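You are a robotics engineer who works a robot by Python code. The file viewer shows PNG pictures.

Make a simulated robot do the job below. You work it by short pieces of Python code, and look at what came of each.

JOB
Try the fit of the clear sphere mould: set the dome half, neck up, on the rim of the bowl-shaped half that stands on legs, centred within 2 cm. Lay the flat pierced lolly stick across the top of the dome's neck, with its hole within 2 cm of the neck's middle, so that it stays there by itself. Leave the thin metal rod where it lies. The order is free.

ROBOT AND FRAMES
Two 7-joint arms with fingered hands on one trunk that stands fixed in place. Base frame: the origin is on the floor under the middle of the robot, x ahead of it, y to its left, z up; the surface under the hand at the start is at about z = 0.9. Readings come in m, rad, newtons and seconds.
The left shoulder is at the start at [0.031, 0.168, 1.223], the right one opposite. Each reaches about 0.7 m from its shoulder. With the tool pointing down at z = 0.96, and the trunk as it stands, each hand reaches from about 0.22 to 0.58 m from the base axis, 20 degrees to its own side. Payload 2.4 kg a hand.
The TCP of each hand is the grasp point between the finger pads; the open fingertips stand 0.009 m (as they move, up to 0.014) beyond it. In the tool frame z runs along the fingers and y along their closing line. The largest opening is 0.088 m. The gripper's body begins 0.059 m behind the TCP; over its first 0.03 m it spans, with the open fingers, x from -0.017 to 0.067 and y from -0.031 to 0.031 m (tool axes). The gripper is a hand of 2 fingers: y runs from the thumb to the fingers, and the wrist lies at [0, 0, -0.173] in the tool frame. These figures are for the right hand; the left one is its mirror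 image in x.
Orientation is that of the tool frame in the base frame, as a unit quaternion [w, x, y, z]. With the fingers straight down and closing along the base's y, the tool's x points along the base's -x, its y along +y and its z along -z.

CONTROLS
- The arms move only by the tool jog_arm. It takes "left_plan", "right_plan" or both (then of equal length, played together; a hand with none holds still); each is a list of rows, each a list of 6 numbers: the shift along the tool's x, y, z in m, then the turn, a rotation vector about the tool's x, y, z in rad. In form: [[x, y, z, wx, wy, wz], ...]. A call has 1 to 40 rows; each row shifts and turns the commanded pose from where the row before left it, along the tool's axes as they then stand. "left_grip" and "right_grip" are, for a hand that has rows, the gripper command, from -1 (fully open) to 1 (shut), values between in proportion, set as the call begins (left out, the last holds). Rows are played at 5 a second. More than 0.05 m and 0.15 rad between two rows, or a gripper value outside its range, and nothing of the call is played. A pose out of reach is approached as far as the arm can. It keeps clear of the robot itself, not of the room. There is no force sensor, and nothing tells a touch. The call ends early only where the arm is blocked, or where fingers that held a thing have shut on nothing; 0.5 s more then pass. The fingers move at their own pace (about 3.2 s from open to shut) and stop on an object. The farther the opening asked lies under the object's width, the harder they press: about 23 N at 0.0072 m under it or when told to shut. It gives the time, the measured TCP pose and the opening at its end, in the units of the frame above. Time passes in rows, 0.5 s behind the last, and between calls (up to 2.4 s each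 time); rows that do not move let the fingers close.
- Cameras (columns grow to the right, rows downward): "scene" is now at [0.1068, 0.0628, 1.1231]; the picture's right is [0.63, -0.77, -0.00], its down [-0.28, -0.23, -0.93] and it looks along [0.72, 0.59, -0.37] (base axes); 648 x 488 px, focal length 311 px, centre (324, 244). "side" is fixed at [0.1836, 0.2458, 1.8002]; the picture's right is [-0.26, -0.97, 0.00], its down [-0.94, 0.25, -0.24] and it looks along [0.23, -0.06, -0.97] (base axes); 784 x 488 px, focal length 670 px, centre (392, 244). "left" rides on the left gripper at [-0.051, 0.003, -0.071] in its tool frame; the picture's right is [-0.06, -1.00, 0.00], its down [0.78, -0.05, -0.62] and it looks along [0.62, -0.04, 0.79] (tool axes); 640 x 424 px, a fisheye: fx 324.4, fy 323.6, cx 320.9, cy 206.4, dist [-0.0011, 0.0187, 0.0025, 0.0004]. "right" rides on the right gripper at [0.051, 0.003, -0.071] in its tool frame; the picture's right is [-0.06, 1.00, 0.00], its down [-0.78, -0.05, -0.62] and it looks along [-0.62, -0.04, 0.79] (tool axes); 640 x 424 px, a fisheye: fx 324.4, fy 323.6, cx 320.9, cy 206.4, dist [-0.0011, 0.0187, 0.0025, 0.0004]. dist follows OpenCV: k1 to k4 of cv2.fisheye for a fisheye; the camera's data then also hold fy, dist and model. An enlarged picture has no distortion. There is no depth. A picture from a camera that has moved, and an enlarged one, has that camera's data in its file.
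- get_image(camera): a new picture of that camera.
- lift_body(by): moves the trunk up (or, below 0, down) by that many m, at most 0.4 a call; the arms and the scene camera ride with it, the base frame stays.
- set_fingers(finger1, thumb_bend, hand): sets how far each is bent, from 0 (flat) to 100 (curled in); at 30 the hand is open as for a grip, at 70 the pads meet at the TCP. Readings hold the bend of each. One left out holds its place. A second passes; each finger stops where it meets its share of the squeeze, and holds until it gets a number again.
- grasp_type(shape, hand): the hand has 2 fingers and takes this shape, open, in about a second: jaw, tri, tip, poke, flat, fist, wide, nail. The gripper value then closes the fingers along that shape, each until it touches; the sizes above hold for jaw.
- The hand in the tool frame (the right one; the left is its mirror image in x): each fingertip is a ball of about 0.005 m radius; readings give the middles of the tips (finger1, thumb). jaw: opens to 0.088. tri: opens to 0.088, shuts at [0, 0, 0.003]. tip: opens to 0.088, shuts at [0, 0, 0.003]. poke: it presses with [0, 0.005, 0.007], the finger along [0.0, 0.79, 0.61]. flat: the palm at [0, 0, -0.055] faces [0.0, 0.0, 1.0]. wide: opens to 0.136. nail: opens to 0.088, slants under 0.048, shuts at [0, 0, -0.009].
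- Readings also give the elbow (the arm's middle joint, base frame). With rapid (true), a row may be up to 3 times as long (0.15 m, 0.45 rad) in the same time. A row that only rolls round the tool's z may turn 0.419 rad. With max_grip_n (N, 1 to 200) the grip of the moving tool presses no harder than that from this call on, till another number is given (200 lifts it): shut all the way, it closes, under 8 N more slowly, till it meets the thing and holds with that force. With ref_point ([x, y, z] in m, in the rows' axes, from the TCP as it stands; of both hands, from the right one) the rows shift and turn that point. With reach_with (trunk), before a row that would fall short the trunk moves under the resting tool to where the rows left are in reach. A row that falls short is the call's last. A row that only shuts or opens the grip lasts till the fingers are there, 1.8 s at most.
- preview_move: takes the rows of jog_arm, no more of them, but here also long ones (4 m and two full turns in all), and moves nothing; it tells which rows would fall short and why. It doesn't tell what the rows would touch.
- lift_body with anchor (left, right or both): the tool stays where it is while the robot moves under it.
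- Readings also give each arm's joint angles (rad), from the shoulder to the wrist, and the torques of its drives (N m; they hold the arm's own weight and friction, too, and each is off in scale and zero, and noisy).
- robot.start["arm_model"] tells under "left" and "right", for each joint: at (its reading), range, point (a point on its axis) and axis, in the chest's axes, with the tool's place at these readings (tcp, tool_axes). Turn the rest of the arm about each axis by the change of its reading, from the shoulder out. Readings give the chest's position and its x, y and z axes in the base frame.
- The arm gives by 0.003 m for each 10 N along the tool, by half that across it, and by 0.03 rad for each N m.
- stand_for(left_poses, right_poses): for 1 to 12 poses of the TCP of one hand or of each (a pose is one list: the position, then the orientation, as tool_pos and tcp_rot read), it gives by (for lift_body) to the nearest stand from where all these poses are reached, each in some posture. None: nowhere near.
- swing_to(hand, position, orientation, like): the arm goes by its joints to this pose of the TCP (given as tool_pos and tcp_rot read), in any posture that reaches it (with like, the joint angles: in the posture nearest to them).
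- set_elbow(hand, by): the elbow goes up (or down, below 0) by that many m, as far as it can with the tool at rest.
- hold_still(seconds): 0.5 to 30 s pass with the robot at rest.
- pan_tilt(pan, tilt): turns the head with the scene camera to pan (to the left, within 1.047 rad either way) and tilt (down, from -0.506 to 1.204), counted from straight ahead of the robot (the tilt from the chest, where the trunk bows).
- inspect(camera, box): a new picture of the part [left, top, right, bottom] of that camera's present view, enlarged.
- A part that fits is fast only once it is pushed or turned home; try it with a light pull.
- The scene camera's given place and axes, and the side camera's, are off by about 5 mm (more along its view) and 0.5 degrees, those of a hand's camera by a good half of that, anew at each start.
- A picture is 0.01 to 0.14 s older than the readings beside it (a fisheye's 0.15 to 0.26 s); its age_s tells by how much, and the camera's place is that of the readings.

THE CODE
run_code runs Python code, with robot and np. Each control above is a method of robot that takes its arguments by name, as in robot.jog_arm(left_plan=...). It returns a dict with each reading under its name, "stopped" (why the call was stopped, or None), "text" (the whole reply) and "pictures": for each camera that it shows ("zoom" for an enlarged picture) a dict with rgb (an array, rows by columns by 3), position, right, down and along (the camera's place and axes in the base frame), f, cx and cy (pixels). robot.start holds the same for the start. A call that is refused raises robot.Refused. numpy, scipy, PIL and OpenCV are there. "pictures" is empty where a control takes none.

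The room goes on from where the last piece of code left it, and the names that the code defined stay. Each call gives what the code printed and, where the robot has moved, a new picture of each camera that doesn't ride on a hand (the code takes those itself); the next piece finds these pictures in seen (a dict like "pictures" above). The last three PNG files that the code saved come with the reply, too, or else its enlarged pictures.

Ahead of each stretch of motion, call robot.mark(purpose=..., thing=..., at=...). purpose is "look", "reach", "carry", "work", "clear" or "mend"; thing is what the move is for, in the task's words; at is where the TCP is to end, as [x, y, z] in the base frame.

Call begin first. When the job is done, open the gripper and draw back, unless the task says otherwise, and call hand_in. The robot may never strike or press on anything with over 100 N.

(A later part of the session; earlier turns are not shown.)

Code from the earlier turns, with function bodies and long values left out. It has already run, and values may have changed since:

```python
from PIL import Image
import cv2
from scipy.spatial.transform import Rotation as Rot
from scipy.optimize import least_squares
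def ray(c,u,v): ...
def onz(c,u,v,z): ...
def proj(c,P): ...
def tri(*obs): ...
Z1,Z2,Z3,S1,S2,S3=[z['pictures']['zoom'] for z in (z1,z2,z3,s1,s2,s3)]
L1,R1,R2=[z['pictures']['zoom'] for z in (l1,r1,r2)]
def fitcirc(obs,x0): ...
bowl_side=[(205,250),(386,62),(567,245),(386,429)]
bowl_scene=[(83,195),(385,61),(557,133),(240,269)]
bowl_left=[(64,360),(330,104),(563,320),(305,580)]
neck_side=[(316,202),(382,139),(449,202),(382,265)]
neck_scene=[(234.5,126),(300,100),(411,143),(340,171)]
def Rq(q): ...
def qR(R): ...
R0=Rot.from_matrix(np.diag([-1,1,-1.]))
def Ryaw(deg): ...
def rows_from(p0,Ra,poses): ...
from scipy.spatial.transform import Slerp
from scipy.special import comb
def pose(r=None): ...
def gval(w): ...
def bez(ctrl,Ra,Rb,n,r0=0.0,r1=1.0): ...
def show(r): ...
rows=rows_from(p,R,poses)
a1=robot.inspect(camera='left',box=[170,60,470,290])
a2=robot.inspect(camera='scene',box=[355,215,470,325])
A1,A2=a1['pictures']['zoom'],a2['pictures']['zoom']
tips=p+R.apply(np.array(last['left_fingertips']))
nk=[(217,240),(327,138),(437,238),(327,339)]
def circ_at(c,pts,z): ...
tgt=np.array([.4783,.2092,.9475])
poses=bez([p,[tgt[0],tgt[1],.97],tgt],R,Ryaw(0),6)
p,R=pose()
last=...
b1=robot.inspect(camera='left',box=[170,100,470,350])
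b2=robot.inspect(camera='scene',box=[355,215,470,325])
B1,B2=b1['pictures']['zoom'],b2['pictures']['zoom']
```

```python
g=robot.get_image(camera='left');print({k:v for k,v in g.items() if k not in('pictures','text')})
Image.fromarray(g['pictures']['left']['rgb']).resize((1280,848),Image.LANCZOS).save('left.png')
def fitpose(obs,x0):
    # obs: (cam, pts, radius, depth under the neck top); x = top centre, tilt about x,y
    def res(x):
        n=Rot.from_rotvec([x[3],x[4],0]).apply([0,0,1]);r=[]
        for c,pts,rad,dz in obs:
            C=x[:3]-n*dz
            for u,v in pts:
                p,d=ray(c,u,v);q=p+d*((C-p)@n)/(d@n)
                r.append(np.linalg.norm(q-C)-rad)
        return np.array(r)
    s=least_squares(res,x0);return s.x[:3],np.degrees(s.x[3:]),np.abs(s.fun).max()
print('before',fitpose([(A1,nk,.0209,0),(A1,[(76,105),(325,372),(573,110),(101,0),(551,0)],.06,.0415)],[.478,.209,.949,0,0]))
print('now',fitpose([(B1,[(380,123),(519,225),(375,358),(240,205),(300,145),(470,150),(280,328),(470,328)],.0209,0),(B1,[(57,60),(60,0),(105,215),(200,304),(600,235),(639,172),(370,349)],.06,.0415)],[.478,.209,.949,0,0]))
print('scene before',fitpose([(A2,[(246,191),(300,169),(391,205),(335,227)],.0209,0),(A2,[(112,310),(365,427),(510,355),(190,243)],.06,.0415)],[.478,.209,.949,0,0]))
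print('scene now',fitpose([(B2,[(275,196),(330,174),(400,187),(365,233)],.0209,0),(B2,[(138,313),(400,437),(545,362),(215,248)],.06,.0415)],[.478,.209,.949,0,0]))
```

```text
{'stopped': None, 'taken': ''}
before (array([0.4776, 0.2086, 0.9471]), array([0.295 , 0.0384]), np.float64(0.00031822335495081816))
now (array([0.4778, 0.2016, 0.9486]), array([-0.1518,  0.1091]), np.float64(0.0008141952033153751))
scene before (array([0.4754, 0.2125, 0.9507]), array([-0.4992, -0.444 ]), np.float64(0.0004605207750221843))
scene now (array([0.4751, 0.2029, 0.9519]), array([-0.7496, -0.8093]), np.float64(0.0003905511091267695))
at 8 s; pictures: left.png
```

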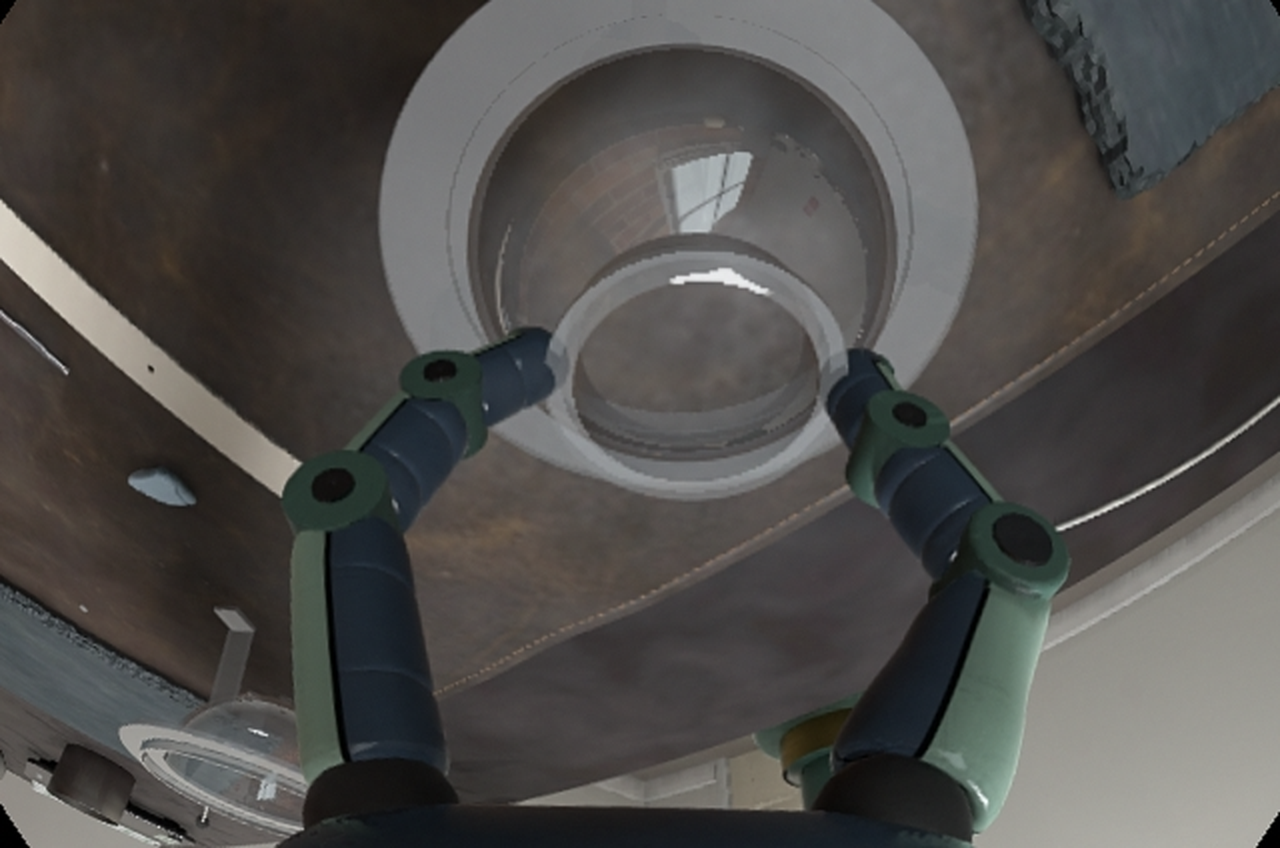

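```python
p,R=pose()
Rb=Ryaw(42.5)
off=np.array([0.0005,-0.0078,0])
tgt=np.array([.280,.350,1.024])-Rb.apply(off)
poses=bez([p,p+[0,0,.10],[.42,.25,1.07],[tgt[0],tgt[1],1.08],tgt],R,Rb,20,0.1,0.95)
for q,_ in poses: print(q,round(float(np.hypot(q[0]-.28,q[1]-.35)),3))
rows=rows_from(p,R,poses)
pv=robot.preview_move(left_plan=rows);print(pv['text'])
if 'every row is in reach' in pv['text']:
    robot.mark(purpose='carry',thing='dome half',at=[float(tgt[0]),float(tgt[1]),1.002])
    last=robot.jog_arm(left_plan=rows)
    show(last)
    c1=robot.inspect(camera='left',box=[170,0,510,280])
    c2=robot.inspect(camera='scene',box=[140,190,300,350])
    c3=robot.inspect(camera='side',box=[215,280,360,420])
    C1,C2,C3=[c['pictures']['zoom'] for c in (c1,c2,c3)]
```

```text
[0.4788 0.2088 0.952 ] 0.244
[0.4786 0.2089 0.9588] 0.244
[0.4778 0.2095 0.9695] 0.243
[0.4756 0.2111 0.9835] 0.24
[0.4707 0.2145 0.9996] 0.234
[0.462  0.2207 1.016 ] 0.223
[0.4491 0.23   1.0306] 0.207
[0.4329 0.2416 1.0422] 0.187
[0.4146 0.2547 1.0507] 0.165
[0.3952 0.2687 1.0565] 0.141
[0.3755 0.283  1.06  ] 0.117
[0.3561 0.2971 1.0615] 0.093
[0.3374 0.3107 1.0612] 0.07
[0.32   0.3233 1.059 ] 0.048
[0.3044 0.3347 1.0551] 0.029
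[0.2914 0.3442 1.0492] 0.013
[0.2818 0.3512 1.0415] 0.002
[0.2766 0.355  1.0329] 0.006
[0.2752 0.356  1.0264] 0.008
[0.2751 0.3561 1.024 ] 0.008
every row is in reach
left fingertips at the last pose, as now bent (base frame): [[0.264, 0.367, 1.019], [0.295, 0.333, 1.02]]
stopped None clock 11.9
pos [0.2729 0.3568 1.0241] rot vs down (deg) [ 0.1172  0.3517 42.6669] gap 0.0332
tips [[0.0003, 0.0149, 0.0034], [-0.0008, -0.0312, 0.0026]] base [[0.2626 0.3676 1.0208]
 [0.2946 0.3344 1.0214]]
q [1.009, 1.667, -1.098, 2.112, 1.55, -1.431, 2.775] tau [2.25, 4.64, 3.42, -0.15, -0.08, -0.07, 0.06] elbow [0.0359, 0.4401, 1.2337] chest [0.0152, 0.002, 1.2225]
at 12 s; pictures: scene, side, 031_zoom.png, 032_zoom.png, 033_zoom.png
```

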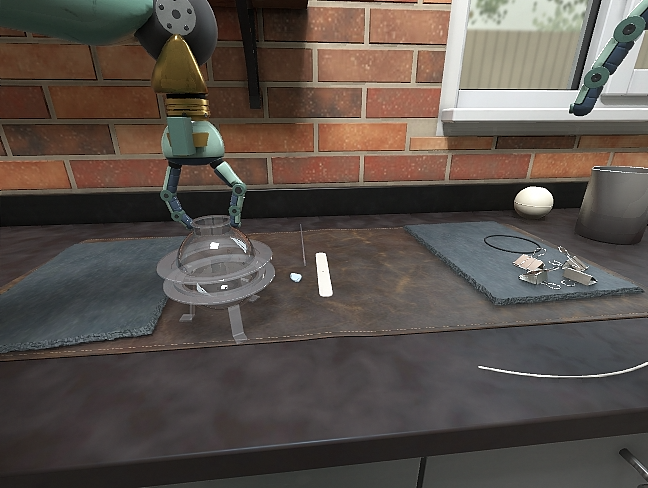

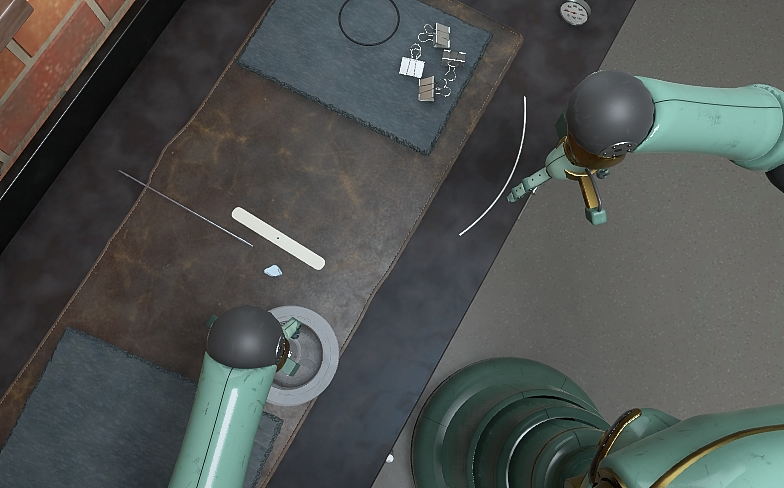

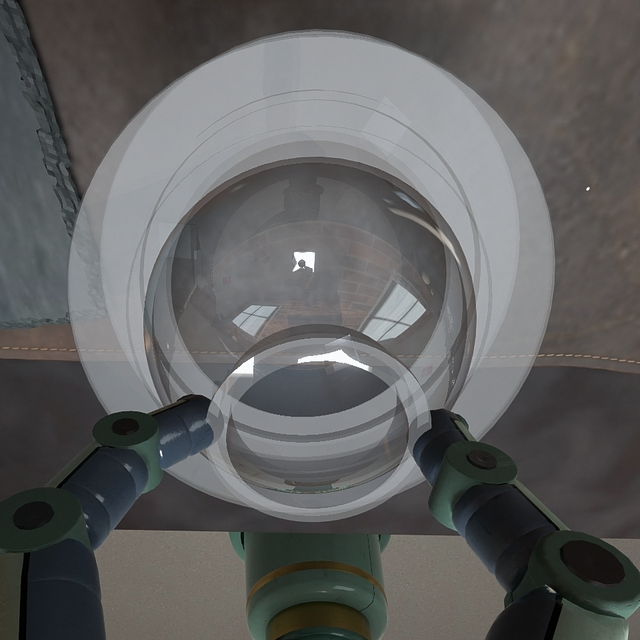

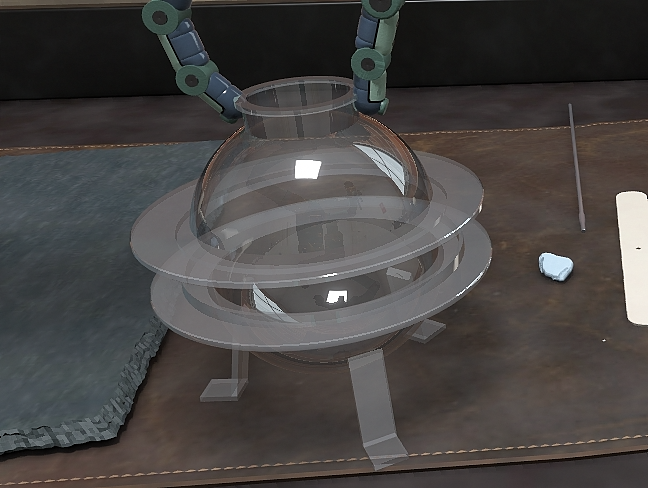

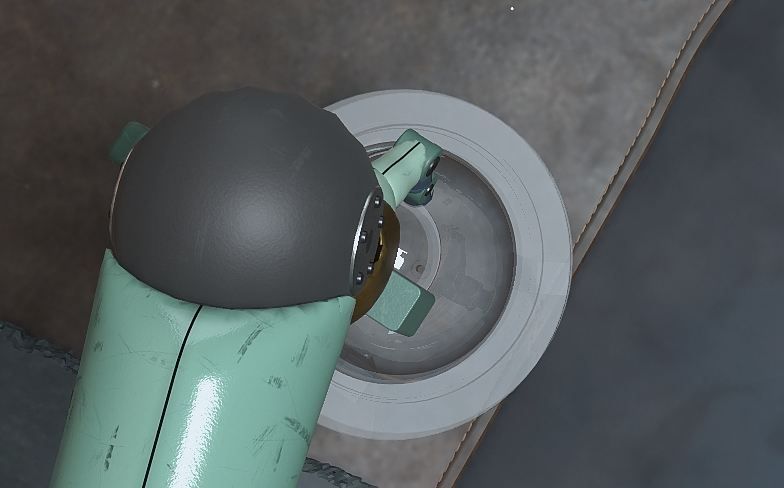

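```python
def fitlevel(c,pts,rad,x0):
    def res(x): return np.array([np.hypot(*(onz(c,u,v,x[2])[:2]-x[:2]))-rad for u,v in pts])
    s=least_squares(res,x0);return s.x,np.abs(s.fun).max()
dn=[(209,415),(320,338),(430,420),(320,521)]
df=[(67,275),(320,29),(554,255),(100,400),(520,390),(150,98),(480,95),(190,485)]
bf=[(100,240),(310,34),(520,240),(130,355),(490,355),(480,120)]
print('hand dome',fitpose([(C1,dn,.0209,0),(C1,df,.06,.0415)],[.278,.351,1.023,0,0]))
print('hand dome fl',fitlevel(C1,df,.06,[.278,.351,.98]))
print('hand bowl',fitlevel(C1,bf,.06,[.278,.351,.96]))
print('hand bowl start',fitlevel(L1,bowl_left,.06,[.278,.351,.96]))
sn=[(235,103),(315,76),(280,112),(350,80)]
sf=[(131,238),(260,283),(483,192),(430,154),(180,188),(400,257),(170,272)]
sb=[(151,292),(280,344),(491,248),(400,320),(190,332)]
print('scene dome',fitpose([(C2,sn,.0209,0),(C2,sf,.06,.0415)],[.278,.351,1.023,0,0]))
print('scene dome fl',fitlevel(C2,sf,.06,[.278,.351,.98]))
print('scene bowl',fitlevel(C2,sb,.06,[.278,.351,.96]))
print('scene bowl start',fitlevel(S2,bowl_scene,.06,[.278,.351,.96]))
print('side dome',circ_at(C3,[(400,90),(570,265),(397,440),(520,143),(520,386),(330,427)],.983))
print('side bowl',circ_at(Z2,bowl_side,.960))
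def overlay(c,circs,name,scale=2):
    im=cv2.resize(np.ascontiguousarray(c['rgb']),None,fx=scale,fy=scale,interpolation=cv2.INTER_CUBIC)
    t=np.linspace(0,2*np.pi,72,endpoint=False)
    for C,rad,col in circs:
        for u,v in proj(c,np.c_[C[0]+rad*np.cos(t),C[1]+rad*np.sin(t),np.full_like(t,C[2])]):
            cv2.circle(im,(int(u*scale),int(v*scale)),1,col,-1)
    Image.fromarray(im).save(name)
overlay(C1,[(fitlevel(C1,df,.06,[.278,.351,.98])[0],.06,(255,0,0)),(fitlevel(C1,bf,.06,[.278,.351,.96])[0],.06,(0,255,0))],'o1.png')
overlay(C2,[(fitlevel(C2,sf,.06,[.278,.351,.98])[0],.06,(255,0,0)),(fitlevel(C2,sb,.06,[.278,.351,.96])[0],.06,(0,255,0))],'o2.png')
```

```text
hand dome (array([0.2774, 0.3498, 1.0218]), array([-0.146 , -0.4578]), np.float64(0.0005719995616004087))
hand dome fl (array([0.278 , 0.3496, 0.98  ]), np.float64(0.0004564569066873997))
hand bowl (array([0.2801, 0.3494, 0.9549]), np.float64(0.0010427021982185591))
hand bowl start (array([0.2796, 0.3502, 0.9571]), np.float64(2.701499118422379e-05))
scene dome (array([0.2749, 0.3525, 1.026 ]), array([-1.0036, -0.0703]), np.float64(0.0012614021583179265))
scene dome fl (array([0.2781, 0.3571, 0.9818]), np.float64(0.0010754456038621768))
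scene bowl (array([0.2786, 0.3545, 0.961 ]), np.float64(0.0006546844382413139))
scene bowl start (array([0.2794, 0.3553, 0.9594]), np.float64(0.00038837247867760244))
side dome (array([0.277 , 0.3492, 0.0596]), np.float64(0.0009497762321396888))
side bowl (array([0.2801, 0.3497, 0.0599]), np.float64(0.00012800737109681937))
at 12 s; pictures: o1.png, o2.png
```

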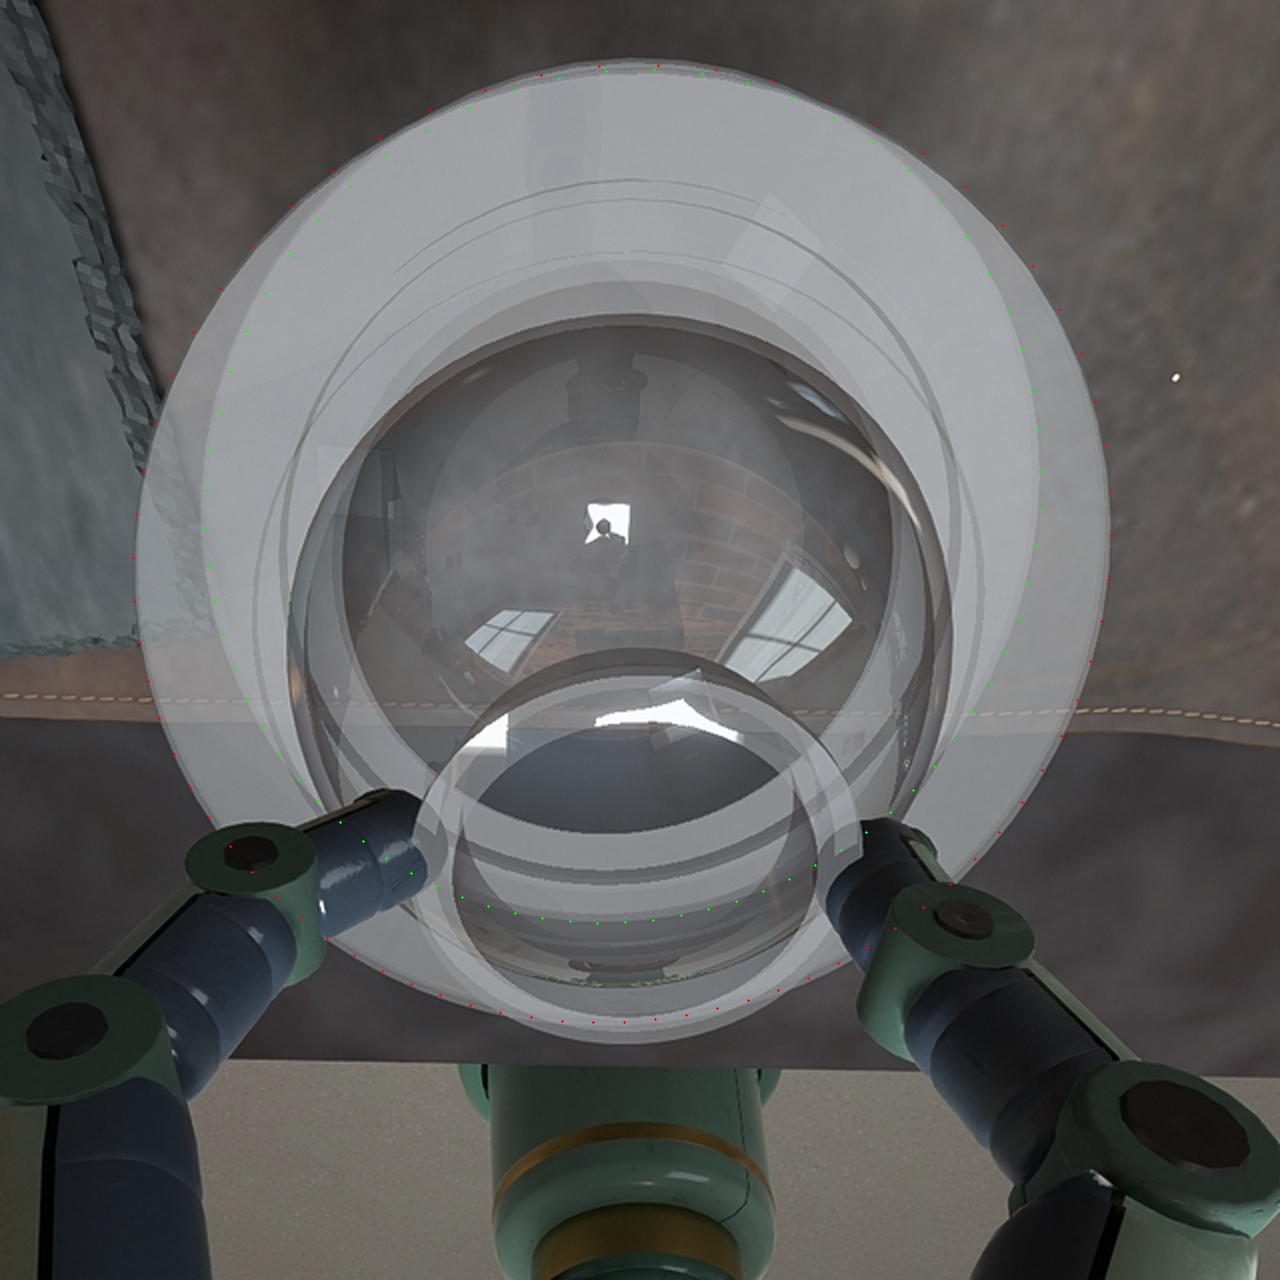

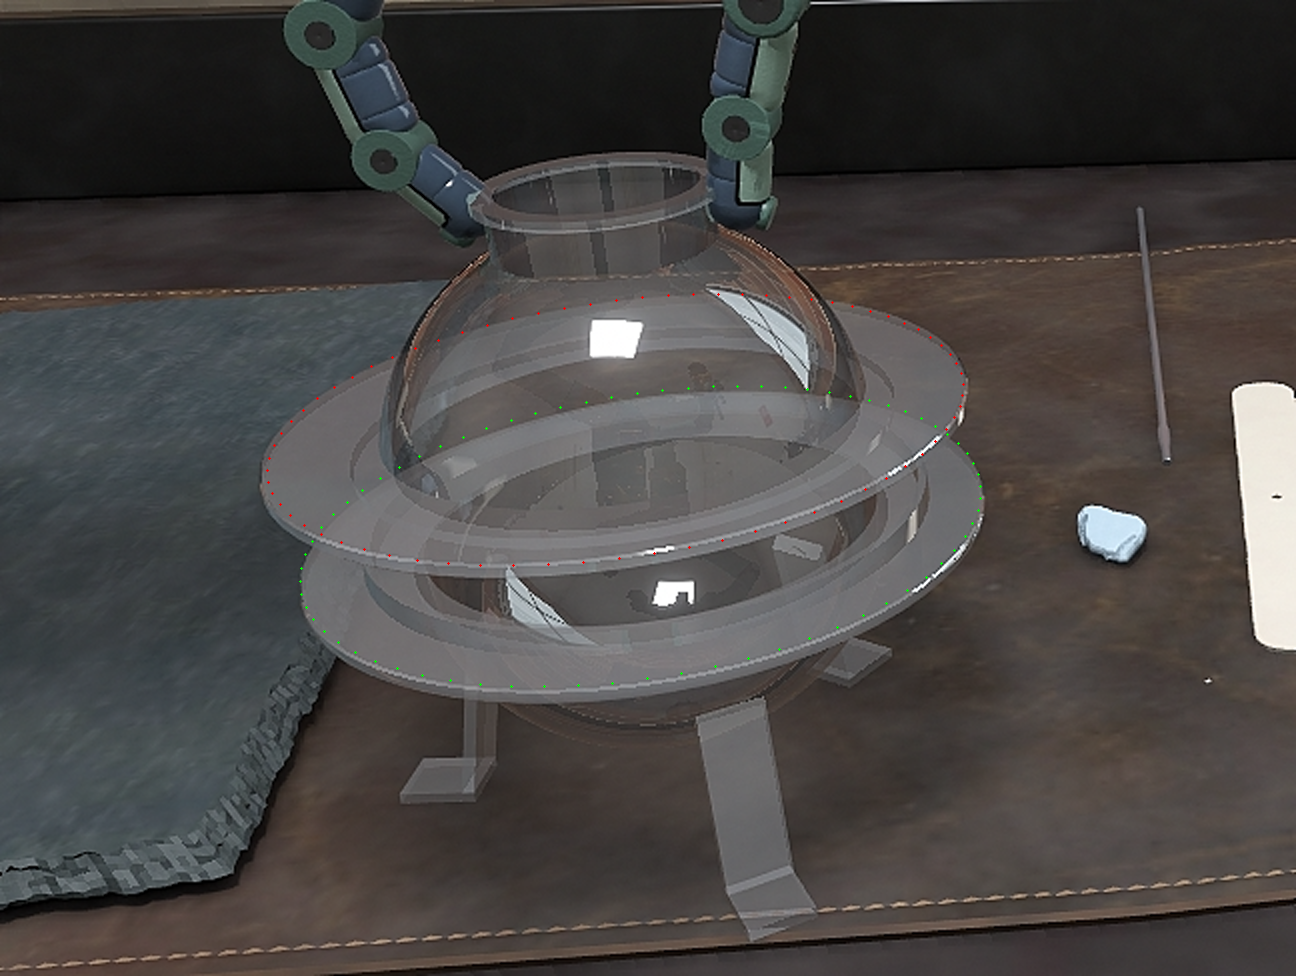

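```python
p,R=pose()
tgt=p+[.0023,-.0004,-.018]
poses=bez([p,[tgt[0],tgt[1],p[2]-.006],tgt],R,R,6)
robot.mark(purpose='carry',thing='dome half',at=[float(tgt[0]),float(tgt[1]),1.003])
last=robot.jog_arm(left_plan=rows_from(p,R,poses))
show(last)
c1=robot.inspect(camera='left',box=[170,0,510,280])
c2=robot.inspect(camera='scene',box=[155,215,285,320])
c3=robot.inspect(camera='side',box=[215,280,360,420])
D1,D2,D3=[c['pictures']['zoom'] for c in (c1,c2,c3)]
```

```text
stopped None clock 13.3
pos [0.2772 0.3563 1.0087] rot vs down (deg) [ 0.      0.1172 42.667 ] gap 0.0334
tips [[-0.0001, 0.0149, 0.0022], [-0.0008, -0.0312, 0.0026]] base [[0.2672 0.3673 1.0065]
 [0.2989 0.3339 1.0061]]
q [0.979, 1.641, -1.124, 2.094, 1.511, -1.388, 2.784] tau [1.24, 3.14, 1.94, 0.14, 0.07, 0.28, 0.02] elbow [0.0406, 0.4367, 1.2279] chest [0.0132, 0.0012, 1.2236]
at 13 s; pictures: scene, side, 036_zoom.png, 037_zoom.png, 038_zoom.png
```

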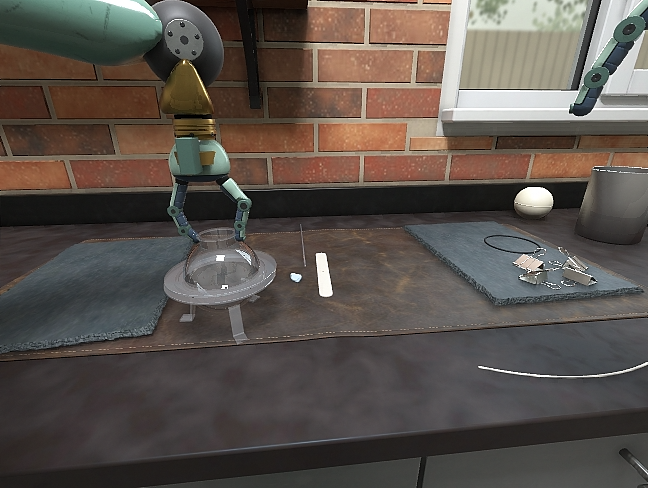

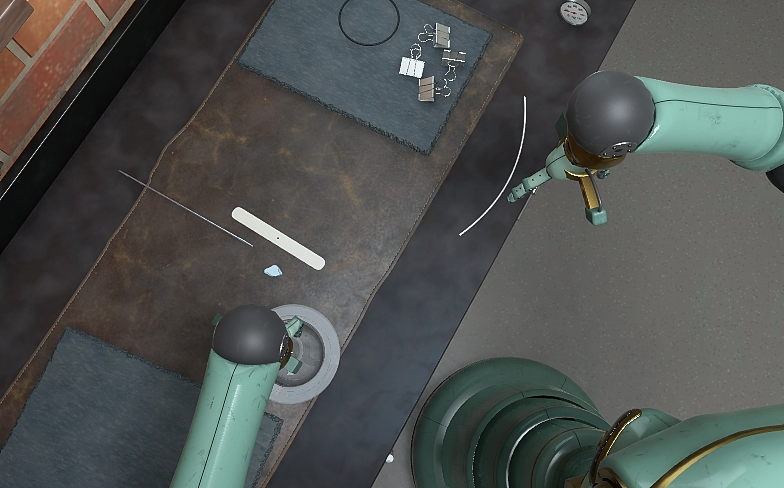

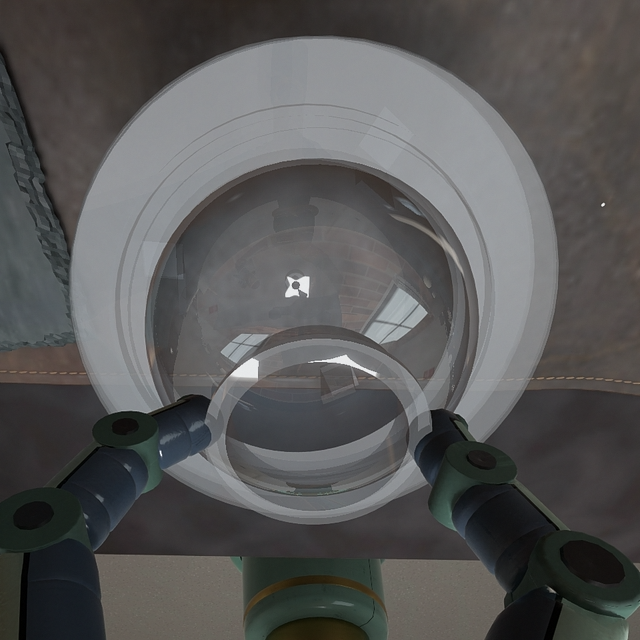

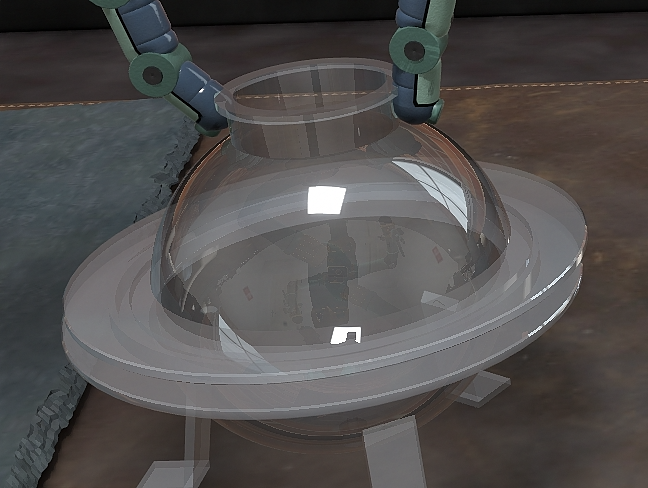

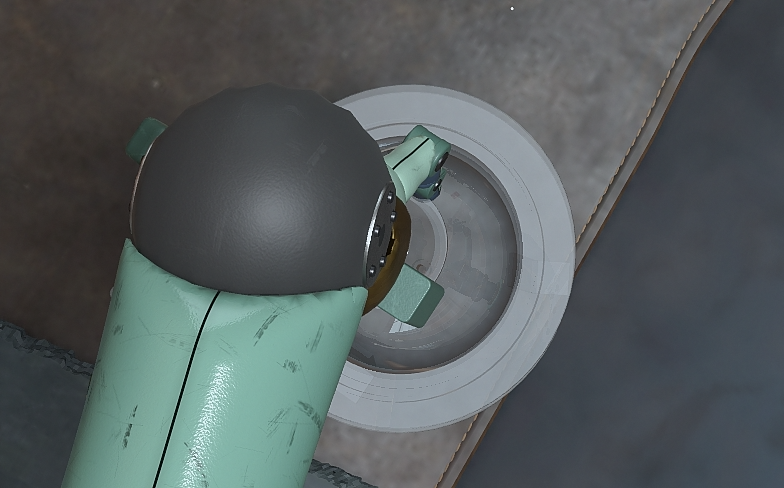

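```python
print('side dome',circ_at(D3,[(408,84),(576,255),(402,426),(525,136),(525,376)],.968))
print('side bowl',circ_at(D3,[(405,93),(570,262),(398,433),(340,421)],.960))
print('recess ring side',circ_at(Z2,[(239,248),(387,97),(534,247),(385,397)],.960))
print('spigot side',circ_at(Z1,[(247,246),(388,113),(529,246),(388,382)],.906))
print('spigot hand',circ_at(B1,[(133,60),(160,205),(595,70),(575,170),(138,10),(590,10)],.906))
e1=robot.inspect(camera='scene',box=[158,255,218,310])
e2=robot.inspect(camera='scene',box=[225,245,285,300])
e3=robot.inspect(camera='side',box=[270,298,345,410])
```

```text
side dome (array([0.2811, 0.3476, 0.0597]), np.float64(0.001162018056735159))
side bowl (array([0.2803, 0.3501, 0.0597]), np.float64(0.00034324647664801117))
recess ring side (array([0.2792, 0.3497, 0.0489]), np.float64(0.00016439886948622917))
spigot side (array([0.4789, 0.2104, 0.0466]), np.float64(2.774490183648365e-05))
spigot hand (array([0.4778, 0.2019, 0.0467]), np.float64(0.0007385864106239717))
at 13 s; pictures: 040_zoom.png, 041_zoom.png, 042_zoom.png
```

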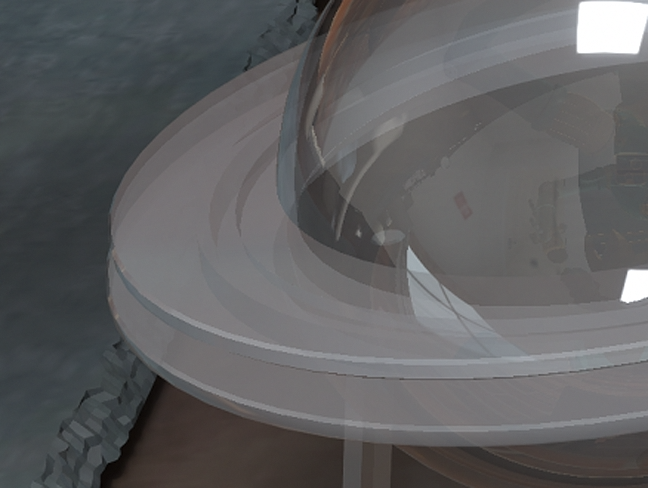

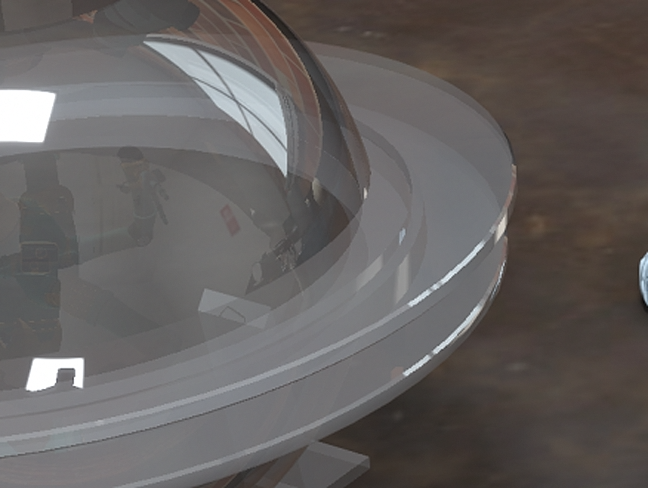

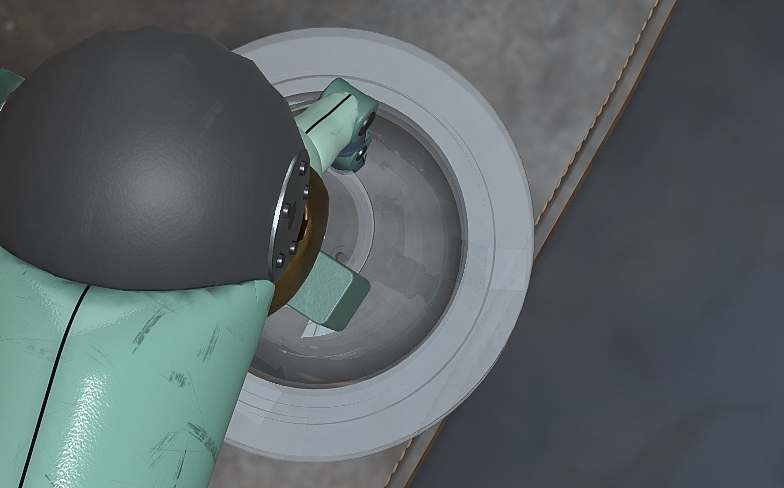

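```python
p,R=pose()
d=np.array([-.0016,.0022,0])
poses=[(p+d*0.15+[0,0,.0022],R),(p+d*0.6+[0,0,.003],R),(p+d+[0,0,.0025],R),(p+d+[0,0,.001],R),(p+d+[0,0,0],R)]
robot.mark(purpose='carry',thing='dome half',at=[float(p[0]+d[0]),float(p[1]+d[1]),1.004])
last=robot.jog_arm(left_plan=rows_from(p,R,poses))
show(last)
c1=robot.inspect(camera='left',box=[170,0,510,280])
c2=robot.inspect(camera='scene',box=[155,215,285,320])
c3=robot.inspect(camera='side',box=[215,280,360,420])
E1,E2,E3=[c['pictures']['zoom'] for c in (c1,c2,c3)]
```

```text
stopped None clock 14.6
pos [0.2741 0.356  1.0061] rot vs down (deg) [ 0.      0.1172 42.667 ] gap 0.0336
tips [[-0.0001, 0.0149, 0.0022], [0.0002, -0.0319, 0.0031]] base [[0.2641 0.367  1.0039]
 [0.2956 0.3324 1.003 ]]
q [0.974, 1.651, -1.127, 2.094, 1.513, -1.379, 2.775] tau [1.8, 4.67, 2.57, -0.36, -0.02, -0.1, 0.04] elbow [0.0399, 0.4388, 1.234] chest [0.0136, 0.0009, 1.2235]
at 15 s; pictures: scene, side, 044_zoom.png, 045_zoom.png, 046_zoom.png
```

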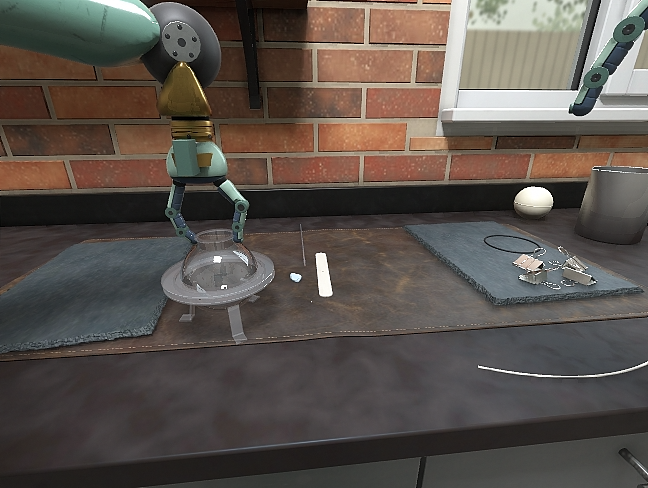

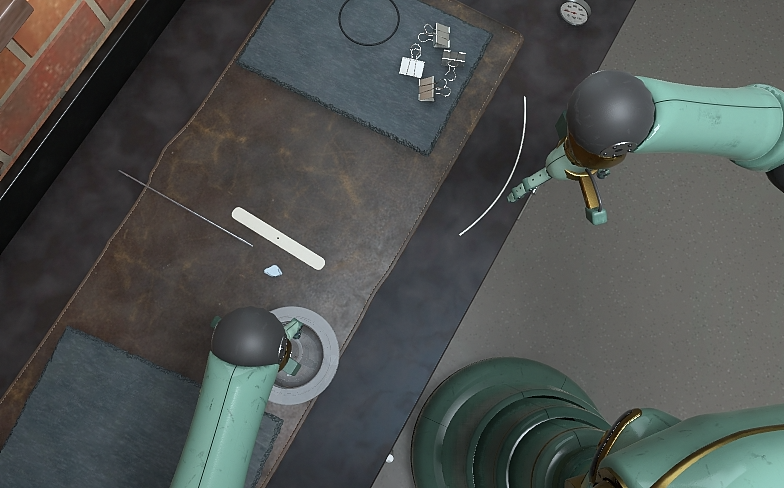

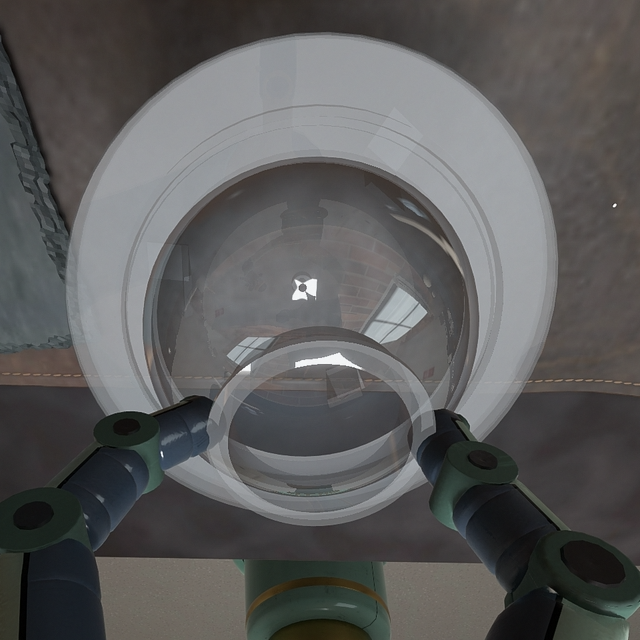

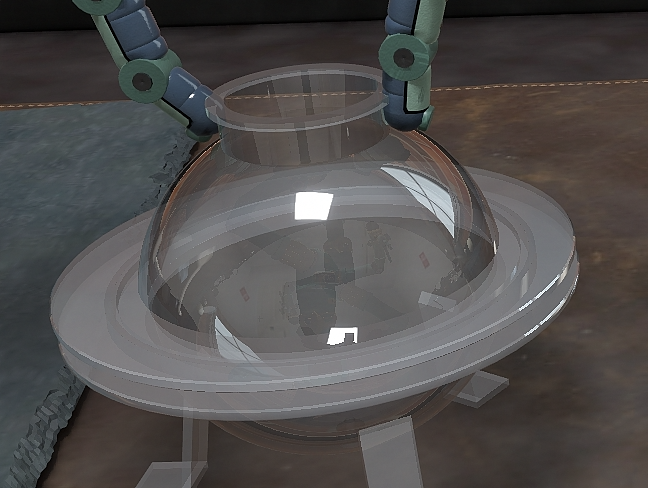

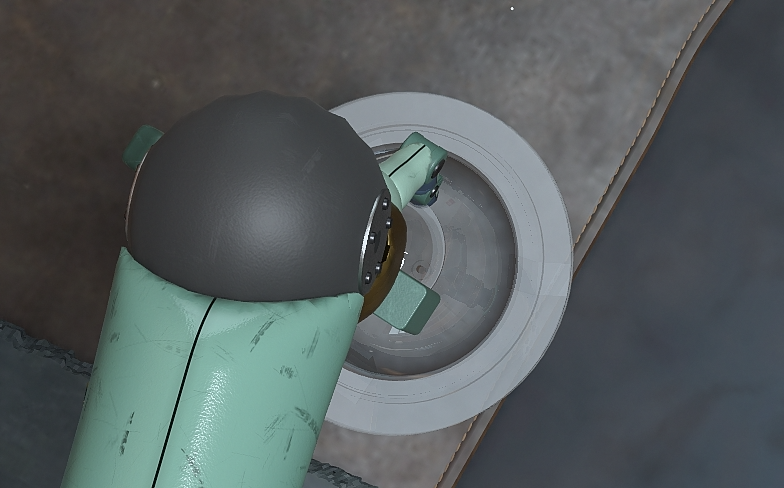

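```python
p,R=pose()
robot.mark(purpose='clear',thing='dome half',at=p.tolist())
last=robot.jog_arm(left_plan=[[0]*6],left_grip=gval(0.068))
show(last)
last=robot.grasp_type(shape='nail',hand='left')
show(last)
c1=robot.inspect(camera='left',box=[170,0,510,280])
c2=robot.inspect(camera='scene',box=[155,215,285,320])
c3=robot.inspect(camera='side',box=[215,185,345,295])
F1,F2,F3=[c['pictures']['zoom'] for c in (c1,c2,c3)]
```

```text
stopped None clock 15.9
pos [0.2743 0.3568 1.0053] rot vs down (deg) [ 0.      0.1172 42.667 ] gap 0.0688
tips [[0.0002, 0.0397, 0.0029], [-0.0003, -0.0402, 0.0031]] base [[0.2472 0.3859 1.0024]
 [0.3018 0.3274 1.0022]]
q [0.972, 1.651, -1.129, 2.094, 1.511, -1.375, 2.777] tau [2.77, 5.56, 3.48, -0.08, -0.06, -0.01, 0.08] elbow [0.0413, 0.4367, 1.2302] chest [0.0135, 0.0024, 1.2225]
stopped None clock 16.8
pos [0.2743 0.3568 1.0053] rot vs down (deg) [ 0.      0.1172 42.667 ] gap 0.0866
tips [[0.0, 0.0491, 0.0026], [0.0, -0.0498, 0.0034]] base [[0.241  0.3929 1.0027]
 [0.308  0.3202 1.0019]]
q [0.972, 1.651, -1.129, 2.094, 1.511, -1.375, 2.777] tau [2.42, 5.28, 3.43, 0.25, -0.04, -0.01, 0.07] elbow [0.0413, 0.4367, 1.2302] chest [0.0135, 0.0024, 1.2225]
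at 17 s; pictures: scene, side, 050_zoom.png, 051_zoom.png, 052_zoom.png
```

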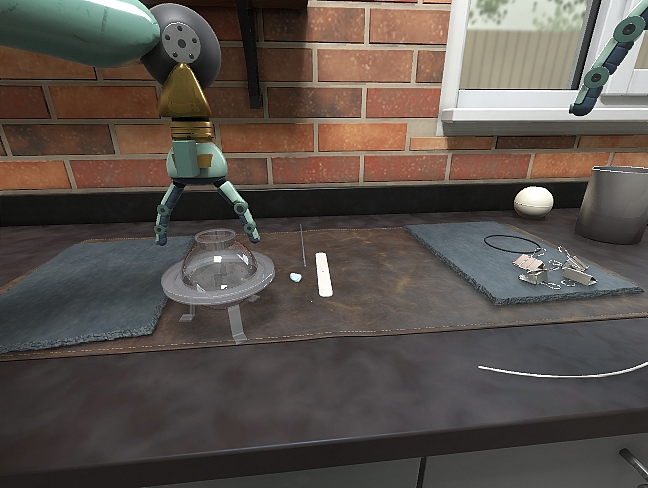

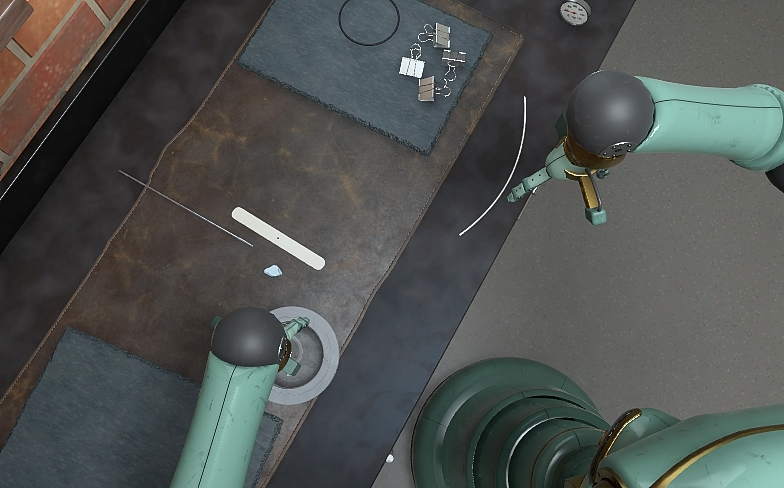

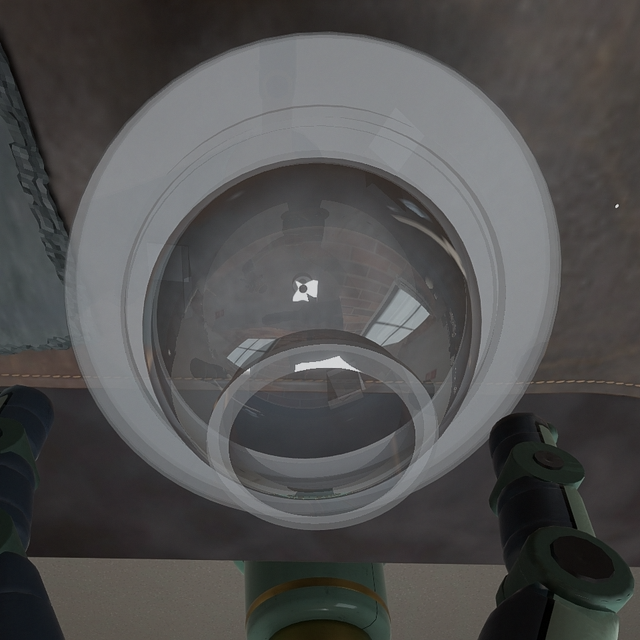

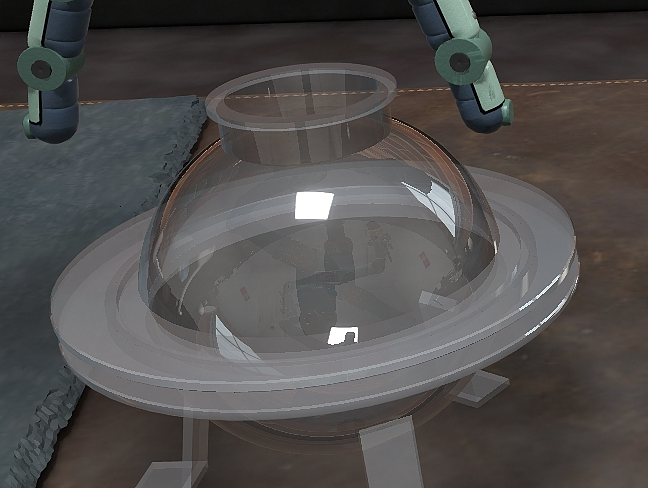

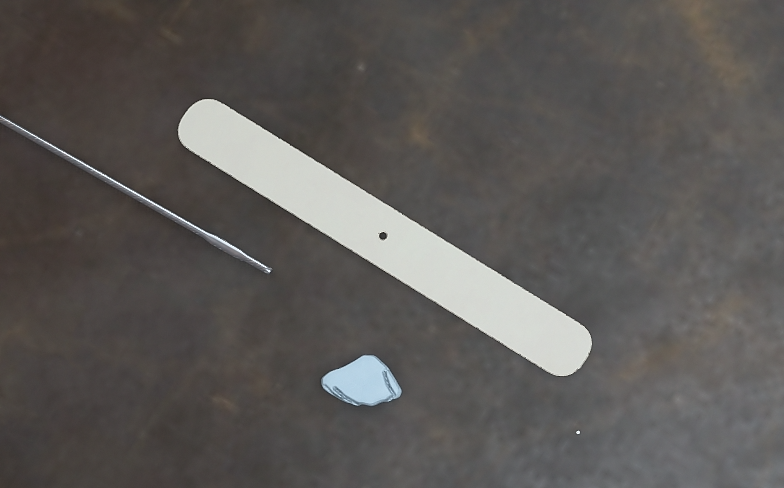

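```python
print('neck hand',fitpose([(F1,[(207,440),(322,343),(440,432),(322,531)],.0209,0),(F1,[(64,290),(562,268),(150,97),(480,92),(130,445),(490,440)],.06,.0415)],[.278,.351,1.005,0,0]))
print('neck scene',fitlevel(F2,[(205,106),(315,63),(396,84),(280,127)],.0209,[.278,.351,1.005]))
def stickfit(c,z,thr=150):
    g=cv2.cvtColor(np.ascontiguousarray(c['rgb']),cv2.COLOR_RGB2GRAY)
    m=(g>thr).astype(np.uint8)
    cs,_=cv2.findContours(m,cv2.RETR_EXTERNAL,cv2.CHAIN_APPROX_NONE)
    cc=max(cs,key=cv2.contourArea)[:,0,:]
    P=np.array([onz(c,u+.5,v+.5,z)[:2] for u,v in cc])
    return cv2.minAreaRect((P*1000).astype(np.float32))
print(stickfit(F3,.906))
p,R=pose()
tgt=np.array([.4452,.3375,.935])
poses=bez([p,p+[0,0,.075],[.40,.342,1.06],[tgt[0],tgt[1],1.03],tgt],R,Ryaw(42.6),16)
for q,_ in poses: print(q,round(float(np.hypot(q[0]-.28,q[1]-.35)),3))
rows=rows_from(p,R,poses)
pv=robot.preview_move(left_plan=rows);print(pv['text'])
```

```text
neck hand (array([0.2792, 0.3505, 1.0072]), array([-0.2151, -0.14  ]), np.float64(0.0006416362808848511))
neck scene (array([0.2719, 0.3447, 1.0124]), np.float64(0.0004968350246074525))
((445.4935302734375, 337.8477783203125), (150.00369262695312, 18.06307029724121), 43.070987701416016)
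[0.2744 0.3568 1.0083] 0.009
[0.2756 0.3567 1.0168] 0.008
[0.2806 0.3561 1.0291] 0.006
[0.2925 0.3547 1.0415] 0.013
[0.311  0.3525 1.0498] 0.031
[0.3335 0.3499 1.0528] 0.053
[0.3576 0.3472 1.0508] 0.078
[0.3817 0.3444 1.0438] 0.102
[0.4038 0.342  1.0319] 0.124
[0.4217 0.34   1.0155] 0.142
[0.4339 0.3387 0.9963] 0.154
[0.4407 0.338  0.977 ] 0.161
[0.4438 0.3376 0.9599] 0.164
[0.4449 0.3375 0.9466] 0.165
[0.4452 0.3375 0.938 ] 0.166
[0.4452 0.3375 0.935 ] 0.166
every row is in reach
left fingertips at the last pose, as now bent (base frame): [[0.413, 0.375, 0.932], [0.48, 0.302, 0.932]]
at 17 s; pictures: scene, side
```

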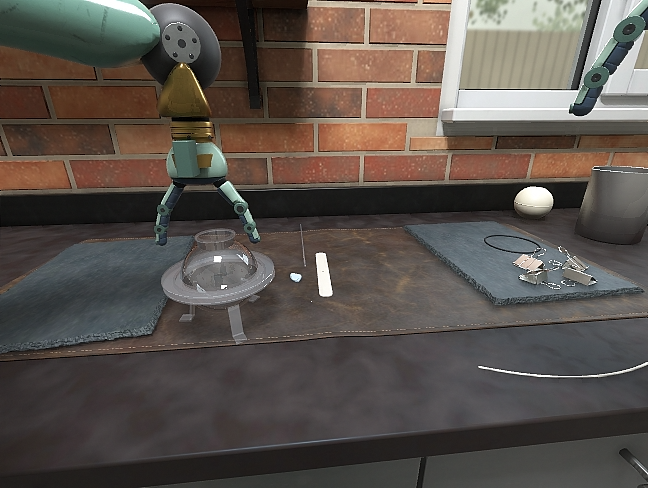

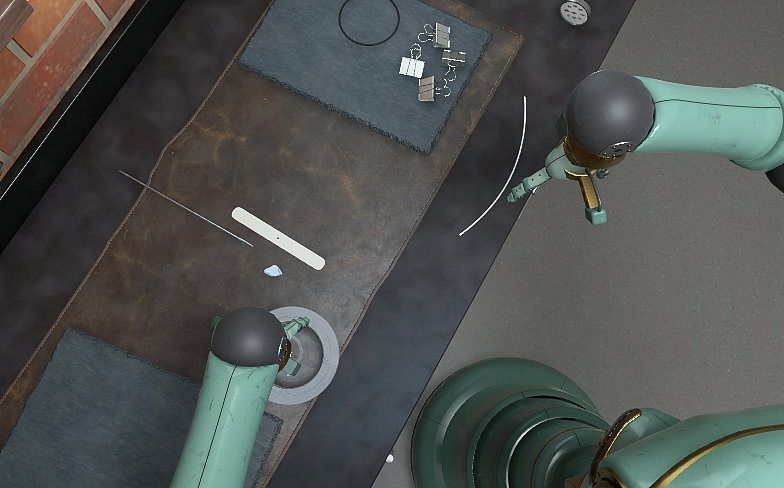

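```python
p,R=pose()
poses=bez([p,p+[0.008,-0.010,.08],[.40,.342,1.06],[tgt[0],tgt[1],1.03],tgt],R,Ryaw(43),17)[1:]
rows=rows_from(p,R,poses)
print([q for q,_ in poses[:4]])
robot.mark(purpose='reach',thing='lolly stick',at=[.4452,.3375,.905])
last=robot.jog_arm(left_plan=rows,left_grip=gval(0.029))
show(last)
c1=robot.inspect(camera='left',box=[170,0,470,330])
c2=robot.inspect(camera='scene',box=[275,220,370,305])
c3=robot.inspect(camera='right',box=[540,60,638,190])
G1,G2,G3=[c['pictures']['zoom'] for c in (c1,c2,c3)]
```

```text
[array([0.2761, 0.3555, 1.0155]), array([0.2804, 0.3539, 1.0265]), array([0.2898, 0.3517, 1.0388]), array([0.3053, 0.3494, 1.0488])]
stopped None clock 20.3
pos [0.4468 0.338  0.9341] rot vs down (deg) [ 0.1173  0.     43.1773] gap 0.0314
tips [[0.0003, 0.02, -0.0079], [0.0, -0.02, -0.0084]] base [[0.4329 0.3524 0.942 ]
 [0.4605 0.3234 0.9425]]
q [1.075, 0.92, -1.103, 1.215, 1.26, -1.48, 2.557] tau [6.28, 3.47, 3.03, 0.85, -0.06, 0.02, 0.09] elbow [0.1958, 0.3705, 1.1398] chest [0.0152, 0.0017, 1.2231]
at 20 s; pictures: scene, side, 057_zoom.png, 058_zoom.png, 059_zoom.png
```

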